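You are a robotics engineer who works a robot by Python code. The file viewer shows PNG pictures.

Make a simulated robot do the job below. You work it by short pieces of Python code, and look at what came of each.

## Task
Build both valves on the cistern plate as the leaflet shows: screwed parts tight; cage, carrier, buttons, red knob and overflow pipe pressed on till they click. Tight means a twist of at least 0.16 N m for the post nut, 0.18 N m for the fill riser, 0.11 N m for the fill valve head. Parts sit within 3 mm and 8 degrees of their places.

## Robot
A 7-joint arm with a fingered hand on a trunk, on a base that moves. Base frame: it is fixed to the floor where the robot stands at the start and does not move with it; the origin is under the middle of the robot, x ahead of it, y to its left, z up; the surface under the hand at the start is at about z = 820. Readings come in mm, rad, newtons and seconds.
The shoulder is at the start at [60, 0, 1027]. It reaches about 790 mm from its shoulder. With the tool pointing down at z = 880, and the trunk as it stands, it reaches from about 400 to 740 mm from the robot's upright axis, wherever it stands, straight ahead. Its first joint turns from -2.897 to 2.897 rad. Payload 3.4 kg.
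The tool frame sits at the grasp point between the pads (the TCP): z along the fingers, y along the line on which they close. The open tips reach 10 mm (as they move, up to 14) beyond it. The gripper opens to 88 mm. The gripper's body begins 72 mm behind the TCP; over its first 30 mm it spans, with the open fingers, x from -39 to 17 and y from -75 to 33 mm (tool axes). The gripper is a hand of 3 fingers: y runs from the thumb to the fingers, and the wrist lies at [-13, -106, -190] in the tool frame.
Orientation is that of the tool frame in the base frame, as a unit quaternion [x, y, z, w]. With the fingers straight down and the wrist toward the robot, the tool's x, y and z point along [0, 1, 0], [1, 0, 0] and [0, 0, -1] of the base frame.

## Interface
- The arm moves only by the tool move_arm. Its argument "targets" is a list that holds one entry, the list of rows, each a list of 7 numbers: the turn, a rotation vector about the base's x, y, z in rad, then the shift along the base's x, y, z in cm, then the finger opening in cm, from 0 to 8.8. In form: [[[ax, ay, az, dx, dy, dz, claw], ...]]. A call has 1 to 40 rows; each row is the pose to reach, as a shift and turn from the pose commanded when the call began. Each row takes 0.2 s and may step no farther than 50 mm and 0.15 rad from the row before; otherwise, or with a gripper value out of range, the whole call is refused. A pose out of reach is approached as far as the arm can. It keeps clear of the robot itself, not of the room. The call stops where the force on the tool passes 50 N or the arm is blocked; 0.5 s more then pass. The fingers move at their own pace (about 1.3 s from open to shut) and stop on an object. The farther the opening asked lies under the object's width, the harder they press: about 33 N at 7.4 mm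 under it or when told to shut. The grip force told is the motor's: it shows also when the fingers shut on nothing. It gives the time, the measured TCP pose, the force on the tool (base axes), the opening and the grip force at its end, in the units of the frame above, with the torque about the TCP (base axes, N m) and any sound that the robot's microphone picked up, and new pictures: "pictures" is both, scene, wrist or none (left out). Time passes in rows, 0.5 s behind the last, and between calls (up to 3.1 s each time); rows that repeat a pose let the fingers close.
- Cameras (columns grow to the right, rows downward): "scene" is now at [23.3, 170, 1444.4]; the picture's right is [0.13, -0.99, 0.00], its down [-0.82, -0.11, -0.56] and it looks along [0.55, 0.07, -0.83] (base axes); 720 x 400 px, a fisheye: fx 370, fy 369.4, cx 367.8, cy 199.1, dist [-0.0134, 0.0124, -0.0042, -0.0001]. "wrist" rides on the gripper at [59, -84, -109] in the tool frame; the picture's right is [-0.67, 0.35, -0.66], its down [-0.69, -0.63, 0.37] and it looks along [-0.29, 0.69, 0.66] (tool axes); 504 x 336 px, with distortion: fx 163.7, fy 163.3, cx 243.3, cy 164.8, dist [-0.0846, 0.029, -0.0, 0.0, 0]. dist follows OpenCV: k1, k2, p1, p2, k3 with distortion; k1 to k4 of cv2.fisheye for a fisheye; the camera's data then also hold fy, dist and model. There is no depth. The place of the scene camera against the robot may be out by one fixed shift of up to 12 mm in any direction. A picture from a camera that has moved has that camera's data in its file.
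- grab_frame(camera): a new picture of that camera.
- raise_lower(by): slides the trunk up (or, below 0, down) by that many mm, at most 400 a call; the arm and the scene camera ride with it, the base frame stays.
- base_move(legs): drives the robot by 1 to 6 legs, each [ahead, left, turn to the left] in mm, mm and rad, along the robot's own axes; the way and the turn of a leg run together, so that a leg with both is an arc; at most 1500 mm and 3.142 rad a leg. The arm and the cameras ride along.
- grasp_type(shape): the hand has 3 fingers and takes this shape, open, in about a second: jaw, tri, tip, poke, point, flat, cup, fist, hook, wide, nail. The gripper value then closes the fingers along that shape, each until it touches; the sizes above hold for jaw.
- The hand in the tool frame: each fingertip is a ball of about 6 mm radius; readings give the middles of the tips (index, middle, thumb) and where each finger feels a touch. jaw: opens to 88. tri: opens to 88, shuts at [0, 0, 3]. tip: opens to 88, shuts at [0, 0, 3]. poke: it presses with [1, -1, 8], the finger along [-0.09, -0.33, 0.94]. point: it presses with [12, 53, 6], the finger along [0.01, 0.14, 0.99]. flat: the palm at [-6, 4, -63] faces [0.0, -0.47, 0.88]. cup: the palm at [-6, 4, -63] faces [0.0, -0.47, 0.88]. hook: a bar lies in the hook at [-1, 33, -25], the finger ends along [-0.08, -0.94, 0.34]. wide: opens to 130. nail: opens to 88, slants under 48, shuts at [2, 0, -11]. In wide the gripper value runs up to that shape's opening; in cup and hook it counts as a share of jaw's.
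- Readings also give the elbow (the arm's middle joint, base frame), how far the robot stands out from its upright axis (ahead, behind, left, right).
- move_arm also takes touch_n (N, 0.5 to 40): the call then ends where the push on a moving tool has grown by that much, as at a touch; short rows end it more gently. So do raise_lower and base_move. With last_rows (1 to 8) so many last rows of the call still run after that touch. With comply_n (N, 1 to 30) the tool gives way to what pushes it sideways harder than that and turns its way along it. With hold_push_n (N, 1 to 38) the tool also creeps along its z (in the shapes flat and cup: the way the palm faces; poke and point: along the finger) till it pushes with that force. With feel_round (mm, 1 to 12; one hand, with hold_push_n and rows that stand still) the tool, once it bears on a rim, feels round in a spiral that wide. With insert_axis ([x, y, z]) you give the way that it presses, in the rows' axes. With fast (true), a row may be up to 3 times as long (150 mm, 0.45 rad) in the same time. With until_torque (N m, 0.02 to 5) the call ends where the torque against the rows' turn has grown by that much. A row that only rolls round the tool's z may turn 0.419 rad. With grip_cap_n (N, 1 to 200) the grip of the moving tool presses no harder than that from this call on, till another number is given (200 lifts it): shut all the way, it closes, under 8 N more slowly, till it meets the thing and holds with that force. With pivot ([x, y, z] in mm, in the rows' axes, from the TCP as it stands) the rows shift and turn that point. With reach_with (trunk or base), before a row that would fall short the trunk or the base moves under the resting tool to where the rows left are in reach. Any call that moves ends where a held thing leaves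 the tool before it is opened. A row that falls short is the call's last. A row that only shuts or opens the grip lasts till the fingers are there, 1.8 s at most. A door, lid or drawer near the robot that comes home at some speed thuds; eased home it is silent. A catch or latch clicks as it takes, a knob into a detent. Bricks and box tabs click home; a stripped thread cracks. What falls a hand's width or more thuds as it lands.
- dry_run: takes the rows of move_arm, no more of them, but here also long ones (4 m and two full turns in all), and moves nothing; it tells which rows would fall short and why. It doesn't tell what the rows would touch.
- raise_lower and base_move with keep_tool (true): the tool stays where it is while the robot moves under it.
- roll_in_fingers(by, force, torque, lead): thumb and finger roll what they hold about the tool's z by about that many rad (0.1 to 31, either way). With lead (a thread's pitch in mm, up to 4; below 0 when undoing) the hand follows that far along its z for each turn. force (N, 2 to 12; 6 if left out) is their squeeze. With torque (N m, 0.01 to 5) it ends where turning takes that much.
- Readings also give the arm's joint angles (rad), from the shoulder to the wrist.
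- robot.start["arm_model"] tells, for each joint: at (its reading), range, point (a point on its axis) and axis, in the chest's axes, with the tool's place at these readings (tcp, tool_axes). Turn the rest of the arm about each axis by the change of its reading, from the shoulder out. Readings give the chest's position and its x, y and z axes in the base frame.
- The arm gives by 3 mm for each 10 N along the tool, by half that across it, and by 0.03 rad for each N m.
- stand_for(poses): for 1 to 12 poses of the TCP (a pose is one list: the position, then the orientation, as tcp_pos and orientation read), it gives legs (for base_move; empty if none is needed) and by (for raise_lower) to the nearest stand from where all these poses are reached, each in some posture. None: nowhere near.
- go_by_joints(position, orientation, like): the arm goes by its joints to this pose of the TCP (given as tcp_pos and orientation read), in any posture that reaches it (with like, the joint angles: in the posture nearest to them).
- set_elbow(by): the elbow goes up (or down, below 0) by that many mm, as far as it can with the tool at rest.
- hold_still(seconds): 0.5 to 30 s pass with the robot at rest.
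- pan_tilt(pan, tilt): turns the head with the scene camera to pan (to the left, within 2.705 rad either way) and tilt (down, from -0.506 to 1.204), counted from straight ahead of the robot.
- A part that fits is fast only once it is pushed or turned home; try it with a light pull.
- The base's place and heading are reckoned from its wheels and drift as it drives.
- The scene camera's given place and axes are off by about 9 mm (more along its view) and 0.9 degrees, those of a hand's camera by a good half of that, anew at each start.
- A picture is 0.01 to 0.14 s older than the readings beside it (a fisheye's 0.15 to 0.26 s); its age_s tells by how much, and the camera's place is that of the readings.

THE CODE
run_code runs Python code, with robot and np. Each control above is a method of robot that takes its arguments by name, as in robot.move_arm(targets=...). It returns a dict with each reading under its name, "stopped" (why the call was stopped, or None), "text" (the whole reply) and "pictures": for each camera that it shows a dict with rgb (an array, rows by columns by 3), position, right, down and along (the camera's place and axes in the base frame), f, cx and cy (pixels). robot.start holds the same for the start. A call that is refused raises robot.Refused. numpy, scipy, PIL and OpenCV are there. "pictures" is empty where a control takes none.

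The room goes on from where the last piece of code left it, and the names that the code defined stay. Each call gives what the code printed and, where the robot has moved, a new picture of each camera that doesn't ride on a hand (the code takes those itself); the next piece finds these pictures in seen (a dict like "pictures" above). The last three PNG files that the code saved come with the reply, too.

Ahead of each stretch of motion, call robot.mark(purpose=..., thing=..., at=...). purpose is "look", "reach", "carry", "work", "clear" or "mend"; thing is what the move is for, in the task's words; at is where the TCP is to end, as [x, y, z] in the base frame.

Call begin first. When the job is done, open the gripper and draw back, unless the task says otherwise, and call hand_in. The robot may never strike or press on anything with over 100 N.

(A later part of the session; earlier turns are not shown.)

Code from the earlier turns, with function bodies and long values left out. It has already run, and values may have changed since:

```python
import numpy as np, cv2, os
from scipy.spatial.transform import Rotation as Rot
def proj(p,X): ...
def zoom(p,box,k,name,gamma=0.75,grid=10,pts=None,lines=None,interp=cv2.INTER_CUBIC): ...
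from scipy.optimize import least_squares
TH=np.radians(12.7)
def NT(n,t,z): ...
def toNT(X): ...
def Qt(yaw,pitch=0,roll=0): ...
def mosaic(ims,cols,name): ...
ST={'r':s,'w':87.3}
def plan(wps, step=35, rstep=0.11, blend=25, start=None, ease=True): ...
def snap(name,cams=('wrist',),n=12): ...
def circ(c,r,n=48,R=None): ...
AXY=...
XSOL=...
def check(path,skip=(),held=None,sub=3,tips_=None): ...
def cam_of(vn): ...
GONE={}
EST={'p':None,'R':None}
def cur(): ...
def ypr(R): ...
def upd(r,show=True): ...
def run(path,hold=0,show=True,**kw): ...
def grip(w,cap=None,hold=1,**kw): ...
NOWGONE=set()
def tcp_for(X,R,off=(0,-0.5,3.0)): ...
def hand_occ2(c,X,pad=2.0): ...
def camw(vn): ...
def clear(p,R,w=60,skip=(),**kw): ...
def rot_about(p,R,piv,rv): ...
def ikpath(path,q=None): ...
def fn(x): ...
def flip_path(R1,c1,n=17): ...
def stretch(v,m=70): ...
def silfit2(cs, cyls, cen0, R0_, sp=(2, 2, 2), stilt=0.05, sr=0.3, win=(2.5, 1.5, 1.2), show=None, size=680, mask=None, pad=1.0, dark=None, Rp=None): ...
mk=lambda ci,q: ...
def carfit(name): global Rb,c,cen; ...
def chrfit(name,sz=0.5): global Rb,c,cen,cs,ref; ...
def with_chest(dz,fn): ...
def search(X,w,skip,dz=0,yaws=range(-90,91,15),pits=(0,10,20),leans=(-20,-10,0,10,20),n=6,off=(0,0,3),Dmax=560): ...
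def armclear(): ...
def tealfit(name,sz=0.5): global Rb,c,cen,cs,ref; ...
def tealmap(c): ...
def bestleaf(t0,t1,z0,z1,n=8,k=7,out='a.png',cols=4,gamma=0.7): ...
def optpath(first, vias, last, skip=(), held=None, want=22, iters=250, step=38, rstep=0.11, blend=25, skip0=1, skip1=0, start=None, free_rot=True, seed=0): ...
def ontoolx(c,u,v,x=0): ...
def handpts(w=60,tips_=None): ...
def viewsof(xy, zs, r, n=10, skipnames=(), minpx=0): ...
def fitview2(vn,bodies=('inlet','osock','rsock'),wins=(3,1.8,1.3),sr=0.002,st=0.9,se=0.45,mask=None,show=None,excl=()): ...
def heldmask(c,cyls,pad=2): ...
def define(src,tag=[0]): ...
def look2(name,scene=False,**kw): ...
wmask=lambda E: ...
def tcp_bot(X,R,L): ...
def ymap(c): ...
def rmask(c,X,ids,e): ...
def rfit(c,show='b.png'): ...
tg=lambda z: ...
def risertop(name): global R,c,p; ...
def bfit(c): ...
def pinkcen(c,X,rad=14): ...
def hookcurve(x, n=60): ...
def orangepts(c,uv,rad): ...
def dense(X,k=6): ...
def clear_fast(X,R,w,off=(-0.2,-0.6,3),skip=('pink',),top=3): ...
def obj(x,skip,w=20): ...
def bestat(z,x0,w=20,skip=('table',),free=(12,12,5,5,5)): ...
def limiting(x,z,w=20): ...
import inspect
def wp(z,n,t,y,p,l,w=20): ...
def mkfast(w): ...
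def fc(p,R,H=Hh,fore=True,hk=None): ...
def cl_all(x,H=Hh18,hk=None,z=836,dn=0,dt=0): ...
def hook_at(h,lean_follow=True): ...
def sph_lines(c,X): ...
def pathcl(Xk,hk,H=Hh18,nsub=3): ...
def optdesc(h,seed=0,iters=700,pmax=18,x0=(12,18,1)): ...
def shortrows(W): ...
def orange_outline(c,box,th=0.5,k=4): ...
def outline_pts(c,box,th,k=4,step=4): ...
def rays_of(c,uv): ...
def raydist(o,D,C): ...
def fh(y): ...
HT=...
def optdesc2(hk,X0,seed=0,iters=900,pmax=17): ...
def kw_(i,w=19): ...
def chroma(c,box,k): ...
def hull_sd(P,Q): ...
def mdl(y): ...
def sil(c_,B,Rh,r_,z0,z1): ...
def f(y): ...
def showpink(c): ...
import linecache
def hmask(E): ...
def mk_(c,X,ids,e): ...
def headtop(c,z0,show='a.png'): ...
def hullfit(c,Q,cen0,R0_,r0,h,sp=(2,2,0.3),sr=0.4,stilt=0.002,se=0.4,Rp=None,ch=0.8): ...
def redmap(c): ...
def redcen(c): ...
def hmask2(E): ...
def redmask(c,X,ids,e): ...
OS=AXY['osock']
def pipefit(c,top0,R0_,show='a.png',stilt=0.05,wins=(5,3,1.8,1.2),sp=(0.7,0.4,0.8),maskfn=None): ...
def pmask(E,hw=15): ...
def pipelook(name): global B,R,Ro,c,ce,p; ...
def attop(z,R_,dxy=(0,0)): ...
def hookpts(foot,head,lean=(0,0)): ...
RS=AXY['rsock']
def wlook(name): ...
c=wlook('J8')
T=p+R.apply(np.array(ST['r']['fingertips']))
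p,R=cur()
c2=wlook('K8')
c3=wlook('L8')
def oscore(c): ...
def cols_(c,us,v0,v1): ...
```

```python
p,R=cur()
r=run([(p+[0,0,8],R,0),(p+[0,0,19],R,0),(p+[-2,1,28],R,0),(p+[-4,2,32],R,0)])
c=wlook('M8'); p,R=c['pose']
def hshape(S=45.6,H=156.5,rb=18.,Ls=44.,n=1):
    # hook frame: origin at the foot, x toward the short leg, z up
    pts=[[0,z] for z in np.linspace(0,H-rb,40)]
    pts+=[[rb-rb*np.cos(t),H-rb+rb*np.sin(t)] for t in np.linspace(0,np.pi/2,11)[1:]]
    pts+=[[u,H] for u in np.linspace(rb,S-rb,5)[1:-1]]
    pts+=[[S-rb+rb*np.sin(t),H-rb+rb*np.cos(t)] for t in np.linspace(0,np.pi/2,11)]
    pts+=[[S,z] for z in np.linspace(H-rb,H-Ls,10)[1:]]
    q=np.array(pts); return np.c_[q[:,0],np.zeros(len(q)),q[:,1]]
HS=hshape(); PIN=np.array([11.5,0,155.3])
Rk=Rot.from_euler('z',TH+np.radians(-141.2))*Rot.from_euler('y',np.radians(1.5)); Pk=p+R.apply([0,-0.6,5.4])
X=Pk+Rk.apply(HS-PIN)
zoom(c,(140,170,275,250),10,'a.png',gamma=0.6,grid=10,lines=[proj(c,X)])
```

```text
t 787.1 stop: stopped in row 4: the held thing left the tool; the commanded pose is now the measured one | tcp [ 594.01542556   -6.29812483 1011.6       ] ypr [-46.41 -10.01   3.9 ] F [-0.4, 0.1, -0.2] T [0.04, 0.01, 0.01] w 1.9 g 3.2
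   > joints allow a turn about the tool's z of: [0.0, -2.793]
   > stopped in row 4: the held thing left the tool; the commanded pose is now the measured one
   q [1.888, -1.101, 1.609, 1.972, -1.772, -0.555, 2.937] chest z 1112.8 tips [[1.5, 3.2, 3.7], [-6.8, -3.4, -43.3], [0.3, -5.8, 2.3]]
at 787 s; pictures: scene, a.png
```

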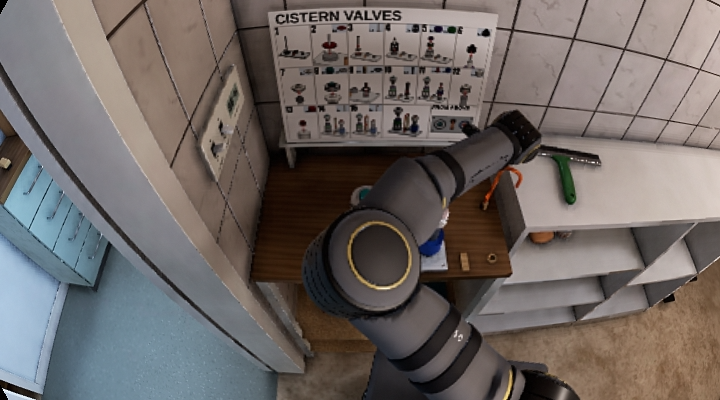

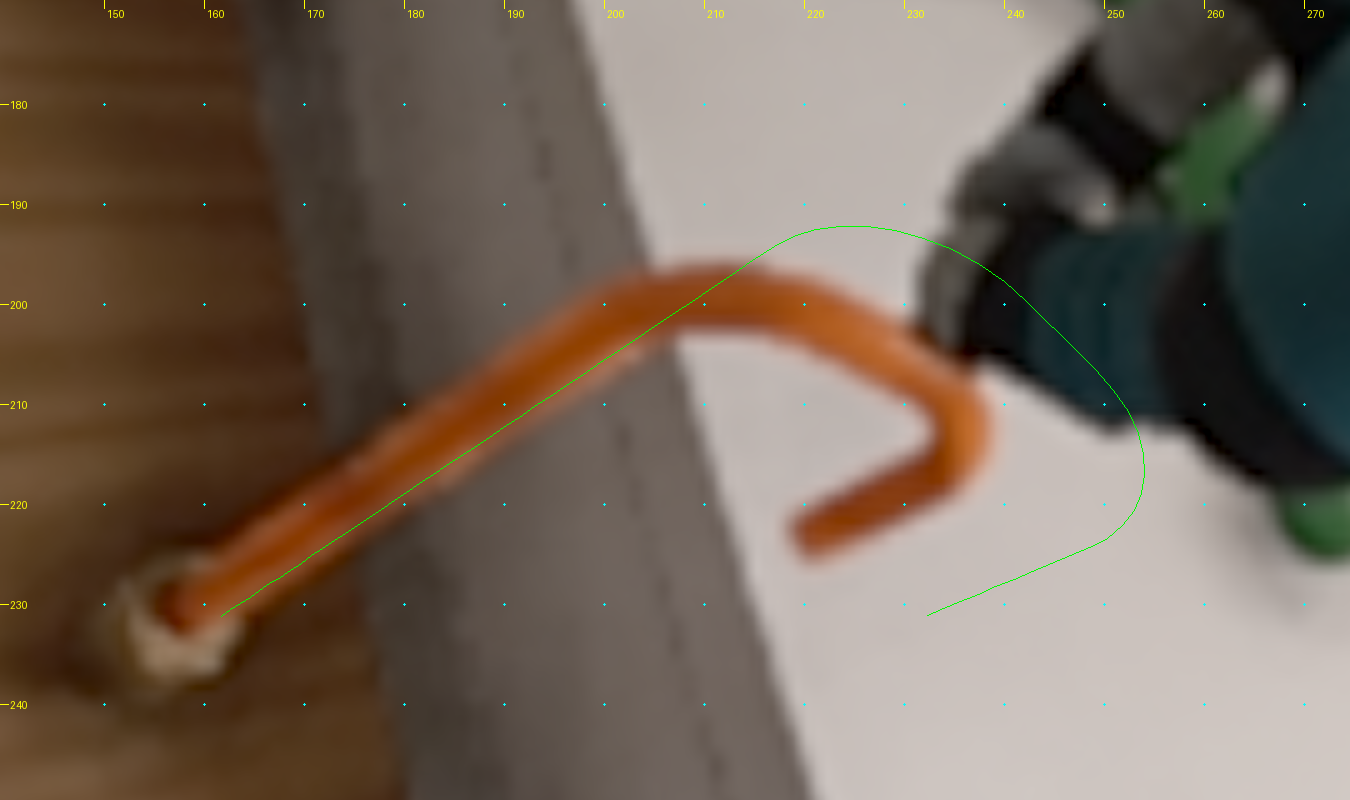

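```python
from scipy.ndimage import map_coordinates as mapc
def oscore2(c):
    rgb=np.asarray(c['rgb'],np.float32); return rgb[...,0]-rgb[...,1]*1.25-rgb[...,2]*0.3
def centre_meas(c,X,win=6,occ=True):
    s=oscore2(c); uv=proj(c,X); t=np.gradient(uv,axis=0); t/=np.linalg.norm(t,axis=1)[:,None]+1e-9; n=np.c_[-t[:,1],t[:,0]]
    a=np.arange(-win,win+.01,0.25); P_=uv[:,None]+a[None,:,None]*n[:,None]; v=mapc(s,[P_[...,1],P_[...,0]],order=1,mode='nearest')
    off=np.zeros(len(X)); ok=np.zeros(len(X),bool); wd=np.zeros(len(X))
    for i in range(len(X)):
        k=v[i].argmax(); pk=v[i,k]
        if pk<28: continue
        e=[]
        for sg,bg in ((-1,v[i,:3].mean()),(1,v[i,-3:].mean())):
            if bg>pk-18: break
            th=(pk+bg)/2; j=k
            while 0<j<len(a)-1 and v[i,j]>th: j+=sg
            e.append(a[j]-sg*0.25*(th-v[i,j])/max(v[i,j-sg]-v[i,j],1e-6))
        if len(e)==2: off[i]=np.mean(e); wd[i]=e[1]-e[0]; ok[i]=True
    if occ and c.get('pose') is not None: ok&=~hand_occ2(c,X,3)
    return uv+off[:,None]*n,n,ok,wd
def endpos(c,X0,X1,win=7):
    s=oscore2(c); a0,a1=proj(c,np.array([X0,X1])); t=(a0-a1)/np.linalg.norm(a0-a1); a=np.arange(-win,win+.01,0.25); P_=a0+a[:,None]*t
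    v=mapc(s,[P_[:,1],P_[:,0]],order=1); th=(v[:5].mean()+v[-4:].mean())/2
    if v[:5].mean()-v[-4:].mean()<18: return None
    j=np.argmax(v<th); return a0+(a[j]-0.25*(th-v[j])/max(v[j-1]-v[j],1e-6))*t,t
def hookfit(cams,P0,R0_,piv,sp,srot,Rp=None,shape=None,sshape=(.01,.01,.01,.01),ends=(False,True),wins=(8,6,6),lo=0,rt=3.5,show=None):
    # P0: world place of the hook-frame point piv
    Rp=Rp or Rot.identity(); shape=np.array(HSH if shape is None else shape,float); x=np.zeros(10)
    def un(x): 
        Rk=Rot.from_rotvec(x[3:6])*R0_; sh=shape+x[6:]; pv=piv+[0,0,(sh[1]-shape[1])*(piv[2]>50)]; return P0+x[:3]+Rk.apply(hshape(*sh)-pv),Rk
    def endsil(c,X,i,j,t): 
        ax=(X[i]-X[j])/np.linalg.norm(X[i]-X[j]); u=np.cross(ax,[1,0,0.]); u/=np.linalg.norm(u); w_=np.cross(ax,u); th=np.linspace(0,2*np.pi,40)
        return (proj(c,X[i]+rt*(np.outer(np.cos(th),u)+np.outer(np.sin(th),w_)))@t).max()
    for win in wins:
        X,Rk=un(x); D=[]
        for c in cams:
            e,n,ok,wd=centre_meas(c,X,win); ok[:max(lo,2)]=False; ok[-2:]=False
            if ok.any(): m=np.median(wd[ok]); ok&=(wd>0.7*m)&(wd<1.45*m)
            E=[(i,j,endpos(c,X[i],X[j])) for use,i,j in ((ends[0],0,3),(ends[1],-1,-4)) if use and c.get('pose') is not None]
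            D.append((e,n,ok,[q for q in E if q[2] is not None]))
        def f(x):
            X,Rk=un(x); r_=[]
            for c,(e,n,ok,E) in zip(cams,D):
                r_.append(((proj(c,X)-e)*n).sum(1)[ok]/(0.4 if c.get('pose') is not None else 1.2)); r_.append([(endsil(c,X,i,j,t)-q@t)/0.3 for i,j,(q,t) in E])
            return np.concatenate(r_+[Rp.inv().apply(x[:3])/np.array(sp),x[3:6]/np.array(srot),x[6:]/np.array(sshape)])
        so=least_squares(f,x,loss='soft_l1',x_scale=[1,1,1,.01,.01,.02,1,1,1,1]); x=so.x
    X,Rk=un(x); sd=np.sqrt(np.diag(np.linalg.inv(so.jac.T@so.jac))); hx=Rk.apply([1,0,0.])
    print('  hook n',[(int(d[2].sum()),len(d[3])) for d in D],'mad',np.median(np.abs(so.fun[:-10])*.4).round(2),'dP',x[:3].round(2),sd[:3].round(2),'heading',np.degrees(np.arctan2(hx[1],hx[0])-TH).round(1),np.degrees(sd[5]).round(1),'tilt',np.degrees(Rk.apply([0,0,1.])[:2]).round(1),'shape',(shape+x[6:]).round(1))
    if show:
        ims=[]
        for c,(e,n,ok,E) in zip(cams,D):
            uv=proj(c,X); l_=uv.min(0)-10; h_=uv.max(0)+10; kk=min(1400/len(cams)/(h_-l_)[0],900/(h_-l_)[1]); ims.append(zoom(c,(*l_,*h_),kk,None,gamma=0.6,grid=20,lines=[uv],pts=np.vstack([e[ok][::2]]+[q for i,j,(q,t) in E])))
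        mosaic(ims,len(ims),show)
    return X,Rk,shape+x[6:]
HSH=(45.6,156.5,18.,44.)
FT=np.r_[AXY['hsock'],820.]
# shape from earlier views of the undisturbed hook
Rk0=Rot.from_euler('z',TH+np.radians(-141.2))*Rot.from_euler('y',0.049)
X1,Rk1,sh1=hookfit([camw(v) for v in ('WR6','WH8','WI8')],FT,Rk0,np.zeros(3),(2,2,0.1),(.04,.04,.1),sshape=(0.3,3,3,4),lo=9,show='b.png')
Rk0=Rot.from_euler('z',TH+np.radians(1))*Rot.from_euler('y',0.049)
X2,Rk2,sh2=hookfit([camw(v) for v in ('WN6','WO6')],FT,Rk0,np.zeros(3),(2,2,0.1),(.04,.04,.1),sshape=(0.3,3,3,4),lo=9)
print(X1[0],X2[0])
```

```text
hook n [(60, 1), (46, 1), (41, 1)] mad 0.12 dP [-3.94  9.55  0.  ] [1.02 1.73 0.1 ] heading -140.3 0.6 tilt [-1.  -4.5] shape [ 45.2 157.6  16.5  37.7]
Traceback (most recent call last):
  File "code403", line 60, in <module>
    X2,Rk2,sh2=hookfit([camw(v) for v in ('WN6','WO6')],FT,Rk0,np.zeros(3),(2,2,0.1),(.04,.04,.1),sshape=(0.3,3,3,4),lo=9)
               ~~~~~~~^^^^^^^^^^^^^^^^^^^^^^^^^^^^^^^^^^^^^^^^^^^^^^^^^^^^^^^^^^^^^^^^^^^^^^^^^^^^^^^^^^^^^^^^^^^^^^^^^^^^
  File "code403", line 36, in hookfit
    e,n,ok,wd=centre_meas(c,X,win); ok[:max(lo,2)]=False; ok[-2:]=False
              ~~~~~~~~~~~^^^^^^^^^
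  File "code403", line 16, in centre_meas
    e.append(a[j]-sg*0.25*(th-v[i,j])/max(v[i,j-sg]-v[i,j],1e-6))
                                          ~^^^^^^^^
IndexError: index 65 is out of bounds for axis 1 with size 65
at 787 s; pictures: b.png
```

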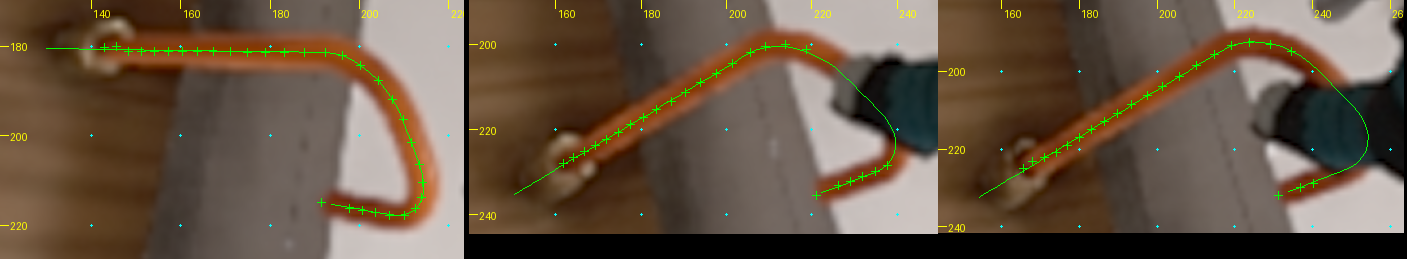

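```python
src_=inspect.getsource(centre_meas).replace("if pk<28: continue","if pk<28 or k<3 or k>len(a)-4: continue"); define(src_) if 'define' in globals() else exec(src_)
ims=[]
for vn in ('WN6','WO6','WR6','WH8','WM8','WK5'):
    c_=camw(vn); m=proj(c_,np.r_[AXY['hsock'],838.])[0]
    ims.append(zoom(c_,(m[0]-15,m[1]-15,m[0]+15,m[1]+15),15,None,gamma=0.55,grid=5,lines=[proj(c_,circ([*AXY['hsock'],z],8,40)) for z in (820,848)]))
mosaic(ims,3,'a.png')
```

```text
at 787 s; pictures: a.png
```

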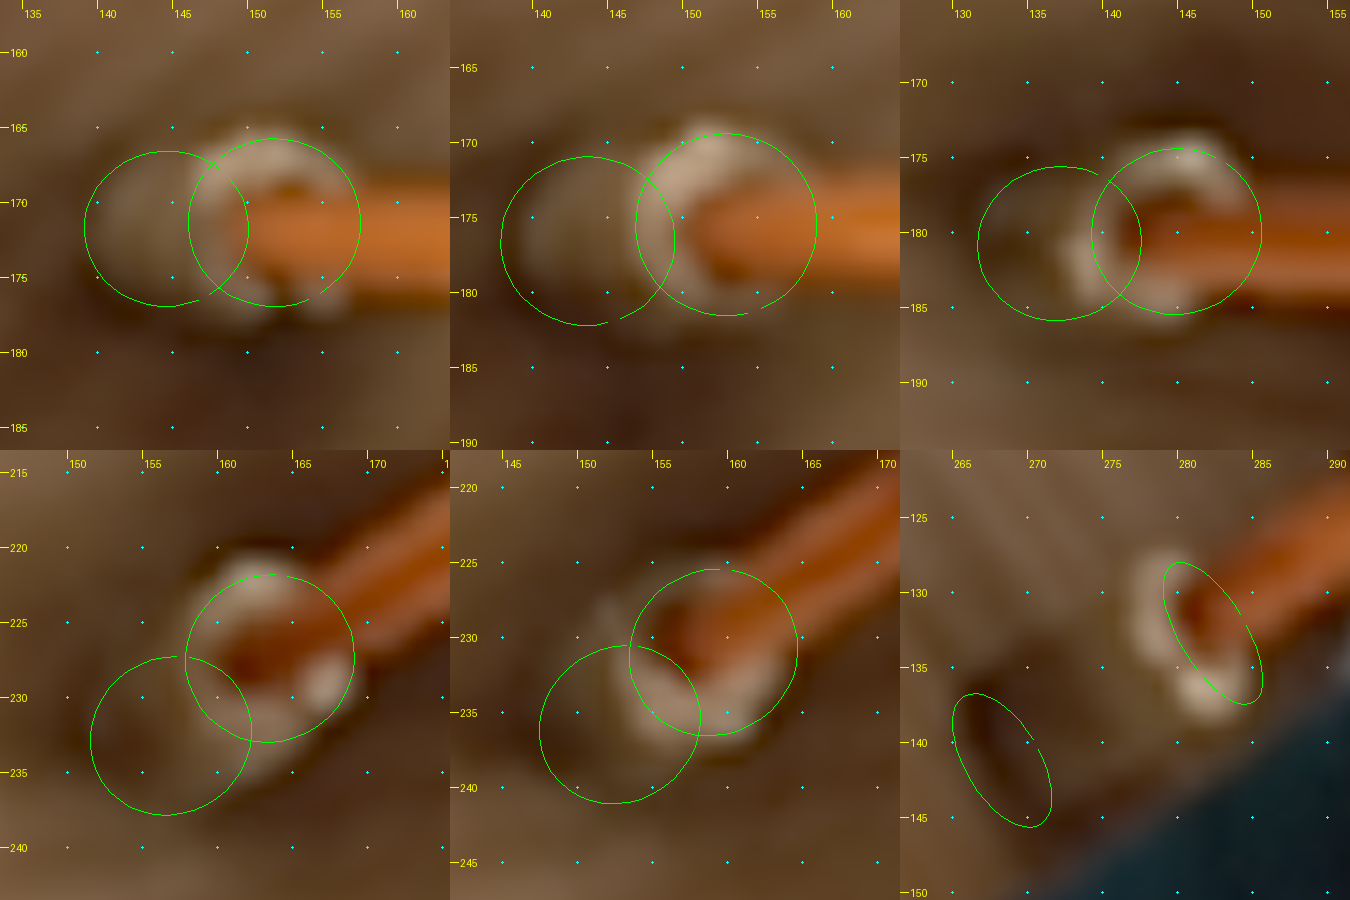

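```python
ST_=np.r_[AXY['hsock']+[-0.2,0.3],833.]; pv=np.array([0,0,13.])
Ra=Rot.from_euler('z',TH+np.radians(-141.2))*Rot.from_euler('y',0.049); Rb=Rot.from_euler('z',TH+np.radians(1))*Rot.from_euler('y',0.049)
X1,Rk1,sh1=hookfit([camw(v) for v in ('WR6','WH8','WI8')]+[cam_of('SR6')],ST_,Ra,pv,(.15,.15,0.05),(.02,.02,.1),sshape=(0.3,3,3,4),lo=9,wins=(6,6,6))
X2,Rk2,sh2=hookfit([camw(v) for v in ('WN6','WO6')],ST_,Rb,pv,(.15,.15,0.05),(.02,.02,.1),sshape=(0.3,3,3,4),lo=9,wins=(6,6,6),show='b.png')
HSH=tuple((sh1+sh2)/2); print(HSH)
snap('M8',('scene',)); GONE['SM8']=set(NOWGONE)
Rc=Rot.from_euler('z',TH+np.radians(-118))*Rot.from_euler('y',0.049)
X3,Rk3,_=hookfit([camw('WM8')],ST_,Rc,pv,(.15,.15,0.05),(.03,.03,.3),lo=9,wins=(10,8,6,6),show='a.png')
cs=cam_of('SM8'); zoom(cs,(470,150,530,220),10,'c.png',gamma=0.6,grid=20,lines=[proj(cs,X3)])
```

```text
hook n [(62, 1), (48, 1), (41, 1), (61, 0)] mad 0.16 dP [0.11 0.25 0.  ] [0.17 0.3  0.05] heading -141.6 0.4 tilt [-2.5 -1.4] shape [ 45.3 156.8  17.9  40.3]
  hook n [(53, 1), (42, 1)] mad 0.09 dP [ 0.15 -0.11 -0.  ] [0.16 0.19 0.05] heading 0.3 0.4 tilt [ 2.9 -0.1] shape [ 45.7 158.1  17.4  40.8]
(np.float64(45.51678160310442), np.float64(157.466145476151), np.float64(17.625209376467502), np.float64(40.54885659458547))
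  hook n [(53, 1)] mad 0.08 dP [0.71 0.13 0.  ] [0.36 0.22 0.05] heading -121.5 0.3 tilt [ 0.1 -2.3] shape [ 45.5 157.5  17.6  40.5]
at 787 s; pictures: b.png, a.png, c.png
```

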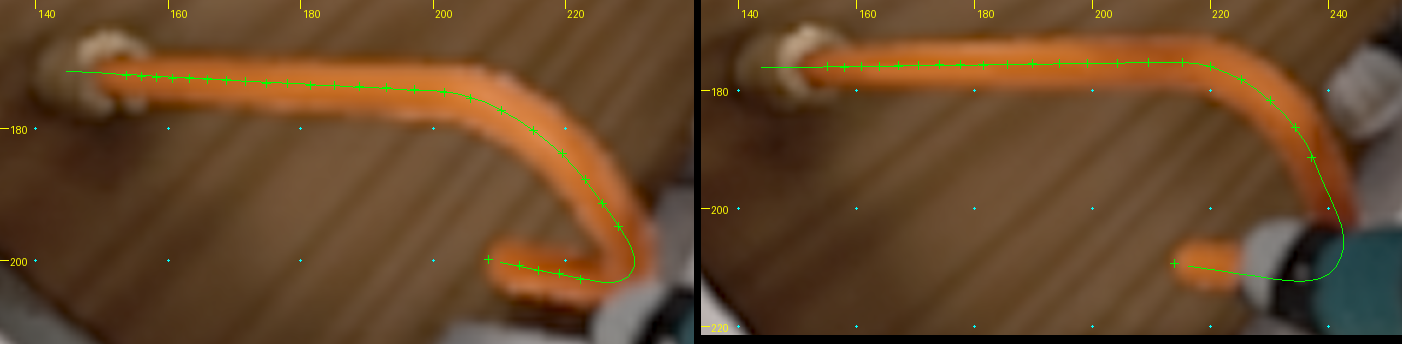

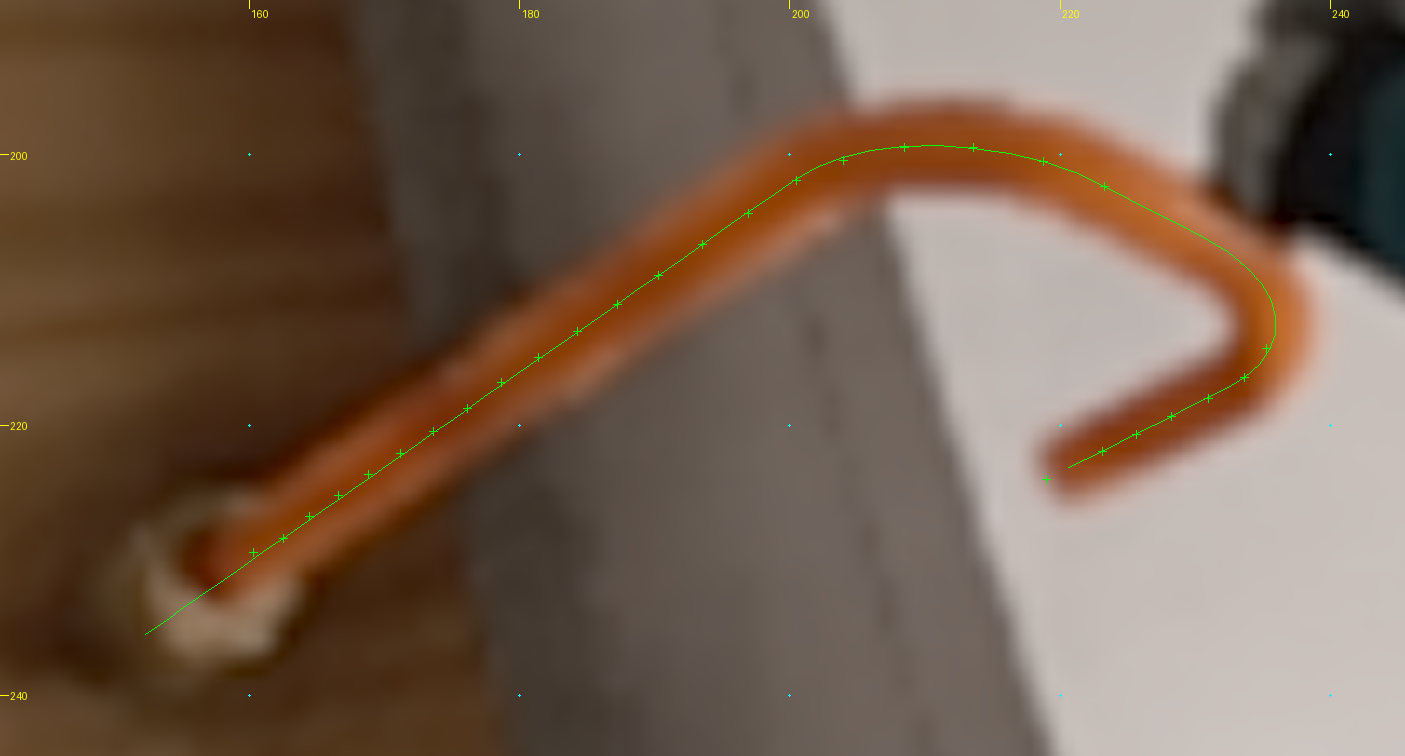

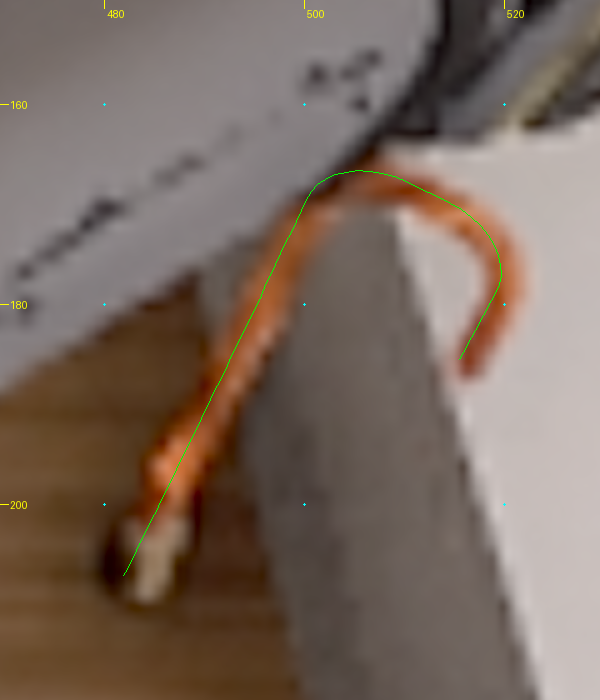

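```python
def tube_in_tool(X,p,R,x0=0):
    Y=R.inv().apply(dense(X[38:56],20)-p); i=np.abs(Y[:,0]-x0).argmin(); return Y[i].round(2)
print('first pinch (centred by touch)',tube_in_tool(X2,*camw('WO6')['pose']))
print('second pinch (2 mm outward by touch)',tube_in_tool(X1,*camw('WI8')['pose']))
HS=hshape(*HSH); HSd=dense(HS[39:50],30); PIN=HSd[np.abs(HSd[:,0]-11.3).argmin()]; print(PIN)
AP=X3[0]+Rk3.apply(PIN); print(AP,toNT(AP))
```

```text
first pinch (centred by touch) [ 0.02 -1.96  0.86]
second pinch (2 mm outward by touch) [-0.01 -3.09  2.25]
[ 11.30886878   0.         156.2432021 ]
[602.23529945  -7.45129207 975.70613924] [ 585.86319992 -139.66813752  975.70613924]
at 787 s; pictures: none, as the robot has not moved
```

```python
XSOL['hook2']=np.c_[X3,np.full(len(X3),4.)]
EST['p'],EST['R']=camw('WM8')['pose']; ST['w']=2
Rg=Qt(-28,10,4); pg=tcp_for(AP,Rg,(0,-3.0,-0.4)); p,R=cur()
pa=[(p+[3,-0.5,-3],Qt(-41,10,4),22),(pg+[-2,0,24],Qt(-35,10,4),22),(pg+[-0.5,0,17],Qt(-29.5,10,4),22),(pg+[0,0,10],Rg,22),(pg+[0,0,4],Rg,22),(pg,Rg,22)]
print(check(pa)); 
robot.mark(purpose='mend',thing='orange refill hook (grip anew, deeper)',at=[float(v) for v in pg.round()])
r=run(pa)
c=wlook('N8'); p,R=c['pose']; T=p+R.apply(np.array(ST['r']['fingertips']))
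X4,Rk4,_=hookfit([c],ST_,Rk3,pv,(.15,.15,0.05),(.01,.01,.03),lo=9,wins=(6,6,6),show='a.png')
print('tube in tool',tube_in_tool(X4,p,R),'pinch pt in tool',R.inv().apply(X4[0]+Rk4.apply(PIN)-p).round(2))
```

```text
rows 6 D 368 373 [('hook2', (2.9, 4)), ('squeegee', (69.7, 5)), ('shelf', (71.7, 5)), ('ledge', (81.2, 5)), ('leaf0', (81.5, 5))] | every row is in reach
(2.9, True)
t 788.8 stop: None | tcp [605.61542556  -8.59812483 974.4       ] ypr [-28.14 -10.23   4.35] F [-1.4, -0.6, 0.1] T [0.02, 0.0, 0.01] w 21.8 g 0.0
   > joints allow a turn about the tool's z of: [0.175, -2.269]
   q [2.082, -0.93, 1.829, 2.005, -1.246, -0.534, 2.066] chest z 1112.8 tips [[-0.2, 17.2, 3.8], [-7.9, -3.1, -40.1], [0.0, -18.2, 3.2]]
   read-est [ 0.5 -0.4 -1.4] [ 0.0048 -0.0054 -0.0014]
  hook n [(41, 1)] mad 0.09 dP [0.27 1.07 0.  ] [0.41 0.43 0.05] heading -120.6 0.5 tilt [ 0.1 -2.7] shape [ 45.5 157.5  17.6  40.5]
tube in tool [ 0.04 -3.33 -2.18] pinch pt in tool [ 0.41 -3.34 -2.01]
at 789 s; pictures: scene, a.png
```

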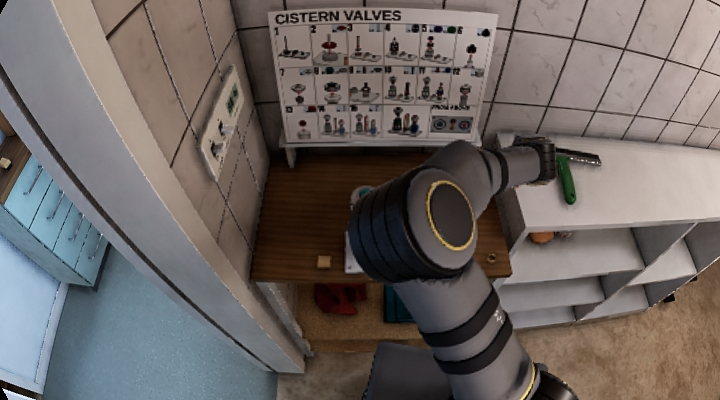

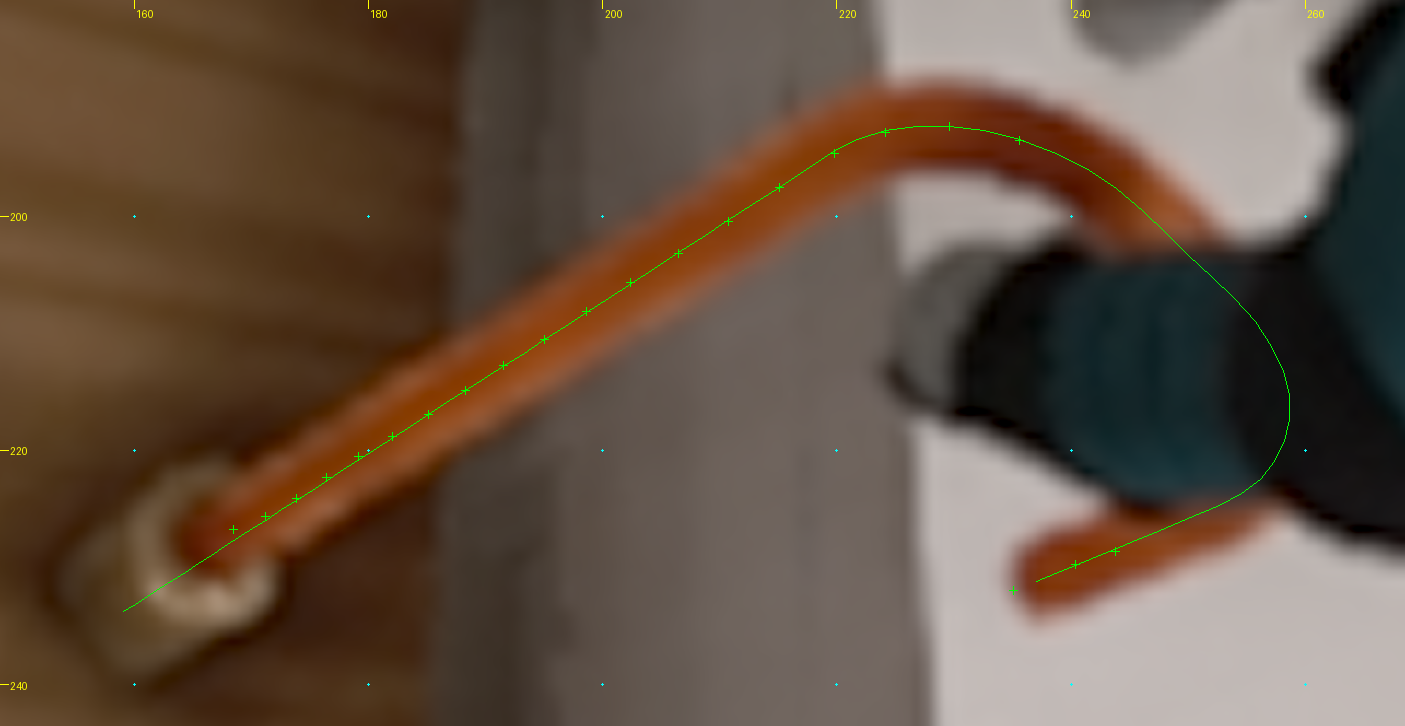

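```python
EST['p'],EST['R']=c['pose']; p,R=cur(); p=p+[0,0,1.3]
r=run([(p,R,16),(p,R,0)],hold=2,grip_cap_n=3)
c=wlook('O8'); p,R=c['pose']; T=p+R.apply(np.array(ST['r']['fingertips']))
r2=upd(robot.hold_still(seconds=0.5))
zoom(c,(150,170,275,245),10,'a.png',gamma=0.6,grid=10,lines=[proj(c,X4)])
```

```text
t 790.6 stop: None | tcp [605.21542556  -9.79812483 976.1       ] ypr [-28.14 -10.23   4.35] F [0.2, 0.3, 0.2] T [0.02, 0.0, 0.01] w 3.7 g 3.5
   > mean force: [-0.44, -0.06, 0.18]
   > touch: [[1.0, 4.3, 2.7], -, [0.9, -4.0, 2.9]]
   > joints allow a turn about the tool's z of: [0.175, -2.269]
   q [2.08, -0.925, 1.826, 2.005, -1.257, -0.534, 2.072] chest z 1112.8 tips [[0.5, 8.1, 3.2], [-7.9, -3.5, -43.5], [-0.1, -9.5, 3.3]]
   read-est [-0.1 -1.   0.6] [-0.0002 -0.0007 -0.0009]
t 791.1 stop: None | tcp [605.11542556  -9.79812483 976.3       ] ypr [-28.14 -10.23   4.35] F [-0.3, -0.2, 0.6] T [-0.06, 0.02, -0.01] w 2.9 g 2.7
   > mean force: [-0.47, 0.15, 0.71]
   > touch: [[0.7, 3.9, 3.4], -, [0.1, -4.4, 2.8]]
   q [2.08, -0.925, 1.826, 2.005, -1.257, -0.534, 2.072] chest z 1112.8 tips [[0.5, 8.1, 3.2], [-7.7, -3.8, -44.9], [-0.1, -9.5, 3.3]]
at 791 s; pictures: scene, a.png
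```

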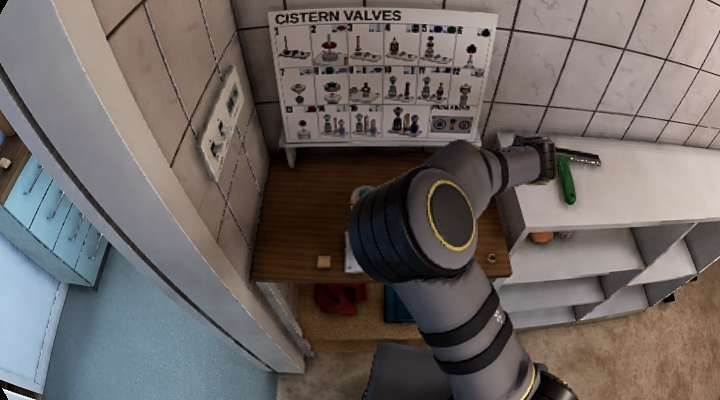

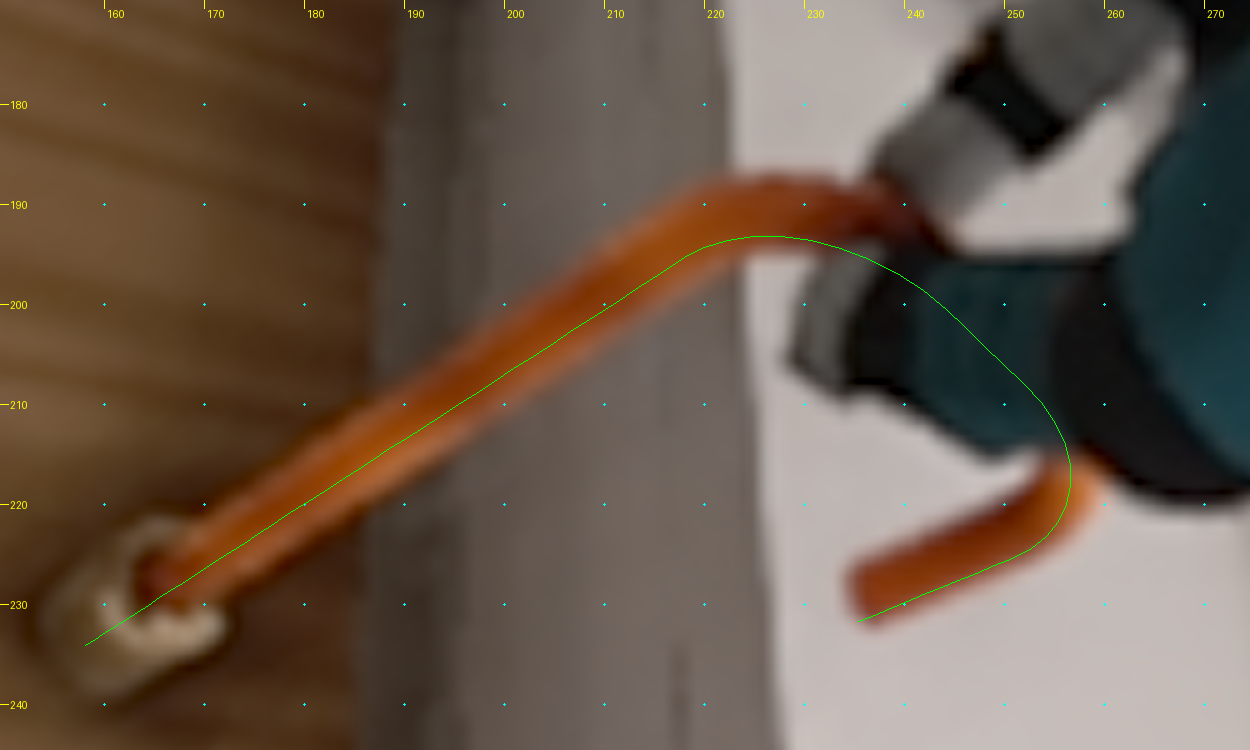

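```python
EST['p'],EST['R']=c['pose']; p,R=cur(); PT=np.array([0.5,-0.3,2.7]); Pk=p+R.apply(PT)
HSH=(46.0,155.5,17.8,41.); HS=hshape(*HSH); HSd=dense(HS[39:50],30); PIN=HSd[np.abs(HSd[:,0]-11.3).argmin()]
X5,Rk5,sh5=hookfit([c],Pk,Rk4,PIN,(2.5,0.5,0.5),(.03,.03,.05),Rp=R,sshape=(0.6,0.01,1,1.5),lo=9,wins=(6,6,6),show='a.png')
print('leg at stand',X5[4]-ST_,'pinch in tool',R.inv().apply(X5[0]+Rk5.apply(PIN)-p).round(2))
v=Rk5.apply([0,0,1.]); k=np.cross(v,[0,0,1.]); rv=k/np.linalg.norm(k)*np.arccos(v[2])
pu,Ru=rot_about(p,R,X5[4],rv); print((pu-p).round(1),ypr(Ru))
```

```text
hook n [(42, 1)] mad 0.07 dP [ 0.23 -0.17  0.24] [0.45 0.42 0.5 ] heading -120.1 1.2 tilt [ 0.1 -2. ] shape [ 46.  155.5  17.4  40.6]
leg at stand [ 4.35655502 -2.03091373  1.33277672] pinch in tool [0.41 0.   2.5 ]
[-0.2  4.9  0.5] [-27.7  -10.83   2.34]
at 791 s; pictures: a.png
```

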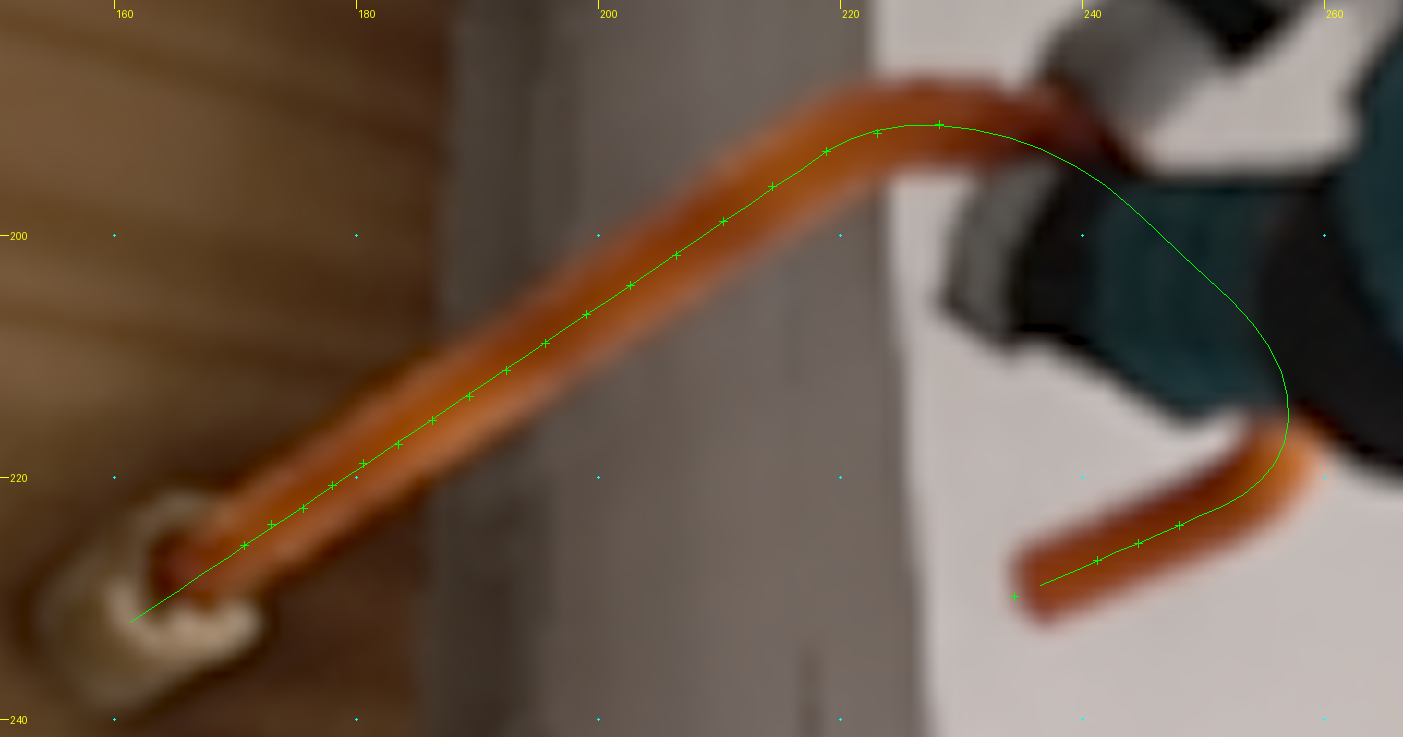

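```python
X5,Rk5,_=hookfit([c],ST_,Rk4,pv,(.3,.3,0.3),(.03,.03,.05),lo=9,wins=(6,6,6)); print('pinch in tool',R.inv().apply(X5[0]+Rk5.apply(PIN)-p).round(2))
v=np.array([np.radians(1.6),np.radians(-2.8),1]); v/=np.linalg.norm(v); k=np.cross(v,[0,0,1.]); rv=k/np.linalg.norm(k)*np.arccos(v[2])
pu,Ru=rot_about(p,R,ST_,rv); ph,Rh_=rot_about(p,R,ST_,rv*0.55); print((pu-p).round(1),ypr(Ru))
pa=[(ph+[0,0,0.5],Rh_,0),(pu+[0,0,2],Ru,0)]+[(pu+[0,0,z],Ru,0) for z in (6,12,19,26,33,40,45)]
robot.mark(purpose='carry',thing='orange refill hook',at=[433.0,189.0,990.0])
r=run(pa,hold=1)
c=wlook('P8'); p,R=c['pose']
RkU=Rot.from_rotvec(rv)*Rk5
X6,Rk6,sh6=hookfit([c],p+R.apply(PT),RkU,PIN,(2.5,0.5,0.5),(.04,.04,.06),Rp=R,sshape=(0.5,0.01,1,1.5),ends=(True,True),wins=(9,6,6),show='a.png')
print('foot',X6[0],'in tool',R.inv().apply(X6[0]-p).round(1))
```

```text
hook n [(42, 1)] mad 0.09 dP [0.86 0.45 0.19] [0.85 0.61 0.38] heading -120.1 0.5 tilt [ 2.  -3.4] shape [ 46.  155.5  17.8  41. ]
pinch in tool [-0.25  1.29  3.07]
[-4.   7.   0.7] [-27.59 -12.49   1.95]
t 793.4 stop: None | tcp [ 602.51542556   -0.89812483 1021.3       ] ypr [-27.63 -12.03   1.92] F [-0.9, -0.6, -0.4] T [0.06, 0.01, 0.0] w 3.9 g 3.3
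   > touch: [[0.8, 3.6, 3.2], -, [0.5, -4.3, 3.1]]
   > joints allow a turn about the tool's z of: [0.0, -2.443]
   q [1.957, -0.85, 1.703, 2.007, -1.492, -0.49, 2.239] chest z 1112.8 tips [[0.8, 7.8, 4.1], [-7.7, -3.8, -44.9], [-0.1, -9.5, 3.3]]
   read-est [ 1.1  1.3 -0.7] [ 0.0016  0.0079 -0.0008]
  hook n [(48, 2)] mad 0.05 dP [ 0.3  -0.19  0.3 ] [0.49 0.44 0.51] heading -116.5 0.9 tilt [-0.4  1. ] shape [ 46.  155.5  17.4  39.8]
foot [606.45626179   7.36679713 865.49566922] in tool [  4.4 -30.6 154. ]
at 793 s; pictures: scene, a.png
```

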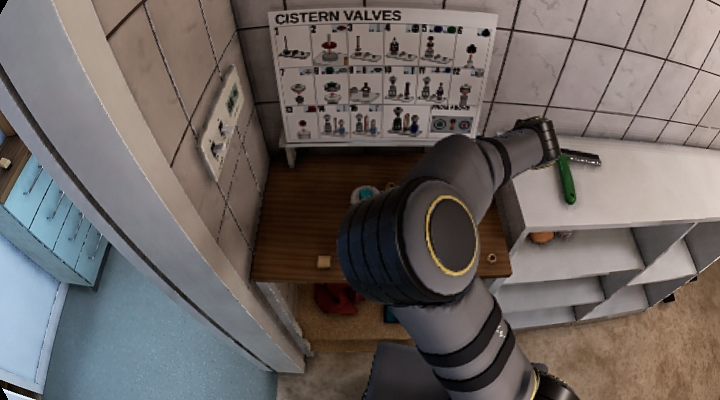

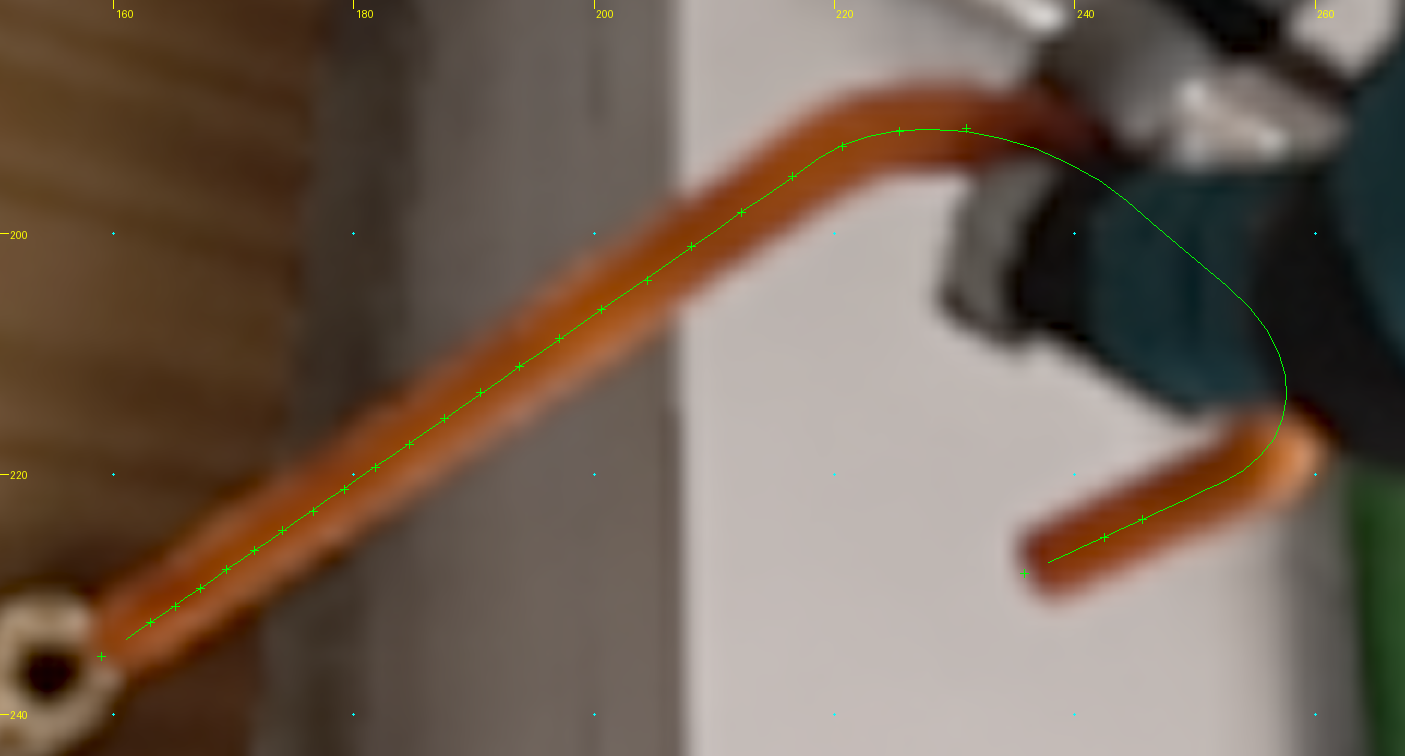

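```python
EST['p'],EST['R']=c['pose']; p,R=cur()
XSOL.pop('hook2'); HSH=tuple(sh6); HS=hshape(*HSH)
HK_R=R.inv()*Rk6; HK_F=R.inv().apply(X6[0]-p); hp=np.c_[R.inv().apply(X6-p),np.full(len(X6),4.2)][::2]
headF=np.arctan2(*(OS-RS)[::-1]); RkF=Rot.from_euler('z',headF)
Rf=RkF*HK_R.inv(); print(ypr(Rf))
def hookpose(foot,Rk): Rh=Rk*HK_R.inv(); return (np.array(foot,float)-Rh.apply(HK_F),Rh,0)
hov=hookpose(np.r_[RS,863.],RkF); print(hov[0])
y0,p0_,l0=ypr(Rf); p0_=-p0_
pa=optpath([(p+[-10,0,6],R,0)],[(np.array([500,20,1032.]),(15,p0_,l0),0),(np.array([410,85,1032.]),(55,p0_,l0),0),(np.array([405,165,1030.]),(80,p0_,l0),0)],[(hov[0]+[-10,-3,8],Rf,0),hov],held=hp,want=22,iters=260,step=19,rstep=0.08,blend=16,skip0=1,skip1=2,free_rot=False)
print(check(pa,held=hp)); print([(n[:4],round(v)) for n,v in [clear(p_,R_,w_,held=hp,top=1)[0][0] for p_,R_,w_ in pa]]); print(ikpath(pa).round(2)[::6])
```

```text
[ 88.29 -11.38   2.76]
[ 435.20992674  188.72557105 1019.58096269]
  vias [[477.0, 51.0, 1037.0, 3.0, 11.0, 3.0], [413.0, 95.0, 1048.0, 57.0, 11.0, 3.0], [387.0, 134.0, 1044.0, 74.0, 11.0, 3.0]] min clear 22.2 len 648
rows 29 D 264 395 [('rsock', (2.3, 28)), ('ovf2', (12.5, 28)), ('hsock', (14.7, 0)), ('knob2', (21.5, 24)), ('head2', (22.6, 25))] | every row is in reach
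(2.3, True)
[('hsoc', 18), ('hsoc', 26), ('hsoc', 41), ('tabl', 51), ('tabl', 52), ('tabl', 54), ('blue', 50), ('blue', 39), ('blue', 33), ('blue', 30), ('blue', 27), ('blue', 24), ('blue', 23), ('blue', 23), ('blue', 23), ('blue', 25), ('blue', 27), ('blue', 29), ('blue', 33), ('knob', 34), ('knob', 27), ('knob', 23), ('knob', 24), ('knob', 24), ('knob', 22), ('head', 25), ('rsoc', 14), ('rsoc', 6), ('rsoc', 2)]
Traceback (most recent call last):
  File "code411", line 10, in <module>
    print(check(pa,held=hp)); print([(n[:4],round(v)) for n,v in [clear(p_,R_,w_,held=hp,top=1)[0][0] for p_,R_,w_ in pa]]); print(ikpath(pa).round(2)[::6])
                                                                                                                                   ~~~~~~^^^^
  File "code124", line 4, in ikpath
    q,ok,_=ik(p,R,q); out.append(q)
           ~~^^^^^^^
  File "code18", line 25, in ik
    tp,tR,pts,axs=fk(q); e=np.r_[(pt-tp)/200,Rot.from_matrix(Rm@tR.T).as_rotvec()]
                  ~~^^^
  File "code8", line 9, in fk
    pts.append(R@AP[i]+p); axs.append(R@AX[i])
               ~^~~~~~
ValueError: matmul: Input operand 1 does not have enough dimensions (has 0, gufunc core with signature (n?,k),(k,m?)->(n?,m?) requires 1)
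at 793 s; pictures: scene
```

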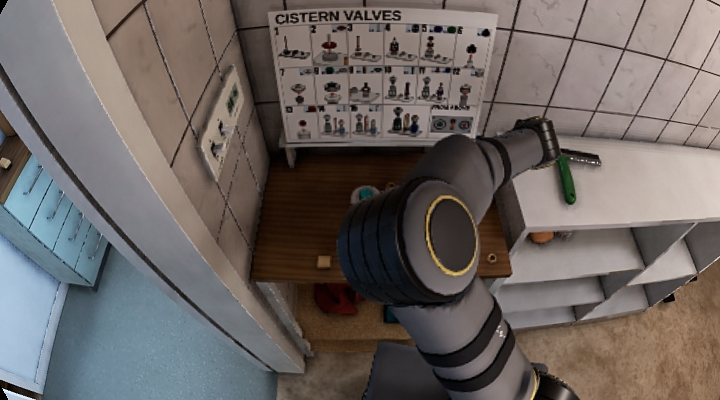

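```python
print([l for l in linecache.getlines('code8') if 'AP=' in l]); AP=np.array(robot.start['arm_model']['point'],float)
def atfoot(n,t,z,head): return hookpose(NT(n,t,z),Rot.from_euler('z',TH+np.radians(head)))
W=[(p+[-10,0,8],R,0),atfoot(500,-70,890,-75),atfoot(440,-25,902,-38),atfoot(426,25,902,-18),atfoot(432,68,896,-5),atfoot(448,86,874,-0.4),hov]
pa=plan(W,step=19,rstep=0.08,blend=14)
cl_,ok=check(pa,held=hp); print([(n[:4],round(v)) for n,v in [clear(p_,R_,w_,held=hp,top=1)[0][0] for p_,R_,w_ in pa]]); print(ikpath(pa).round(2)[::6])
```

```text
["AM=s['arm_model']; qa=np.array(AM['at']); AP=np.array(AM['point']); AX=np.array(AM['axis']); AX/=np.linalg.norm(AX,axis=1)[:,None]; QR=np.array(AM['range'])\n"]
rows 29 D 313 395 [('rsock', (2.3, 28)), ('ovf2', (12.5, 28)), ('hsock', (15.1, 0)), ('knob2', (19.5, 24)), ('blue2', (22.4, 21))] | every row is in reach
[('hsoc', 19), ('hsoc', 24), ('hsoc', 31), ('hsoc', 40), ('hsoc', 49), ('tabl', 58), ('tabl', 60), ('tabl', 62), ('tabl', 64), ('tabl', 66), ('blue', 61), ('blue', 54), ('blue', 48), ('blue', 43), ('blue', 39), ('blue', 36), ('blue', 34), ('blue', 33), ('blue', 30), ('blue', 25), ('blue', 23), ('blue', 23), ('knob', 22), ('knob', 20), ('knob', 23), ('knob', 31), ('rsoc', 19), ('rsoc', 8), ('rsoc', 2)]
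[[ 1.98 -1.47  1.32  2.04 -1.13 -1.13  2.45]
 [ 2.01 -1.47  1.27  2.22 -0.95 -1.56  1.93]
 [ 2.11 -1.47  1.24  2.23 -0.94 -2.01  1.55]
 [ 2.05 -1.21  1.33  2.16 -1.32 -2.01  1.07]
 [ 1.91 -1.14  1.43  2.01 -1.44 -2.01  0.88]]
at 793 s; pictures: scene
```

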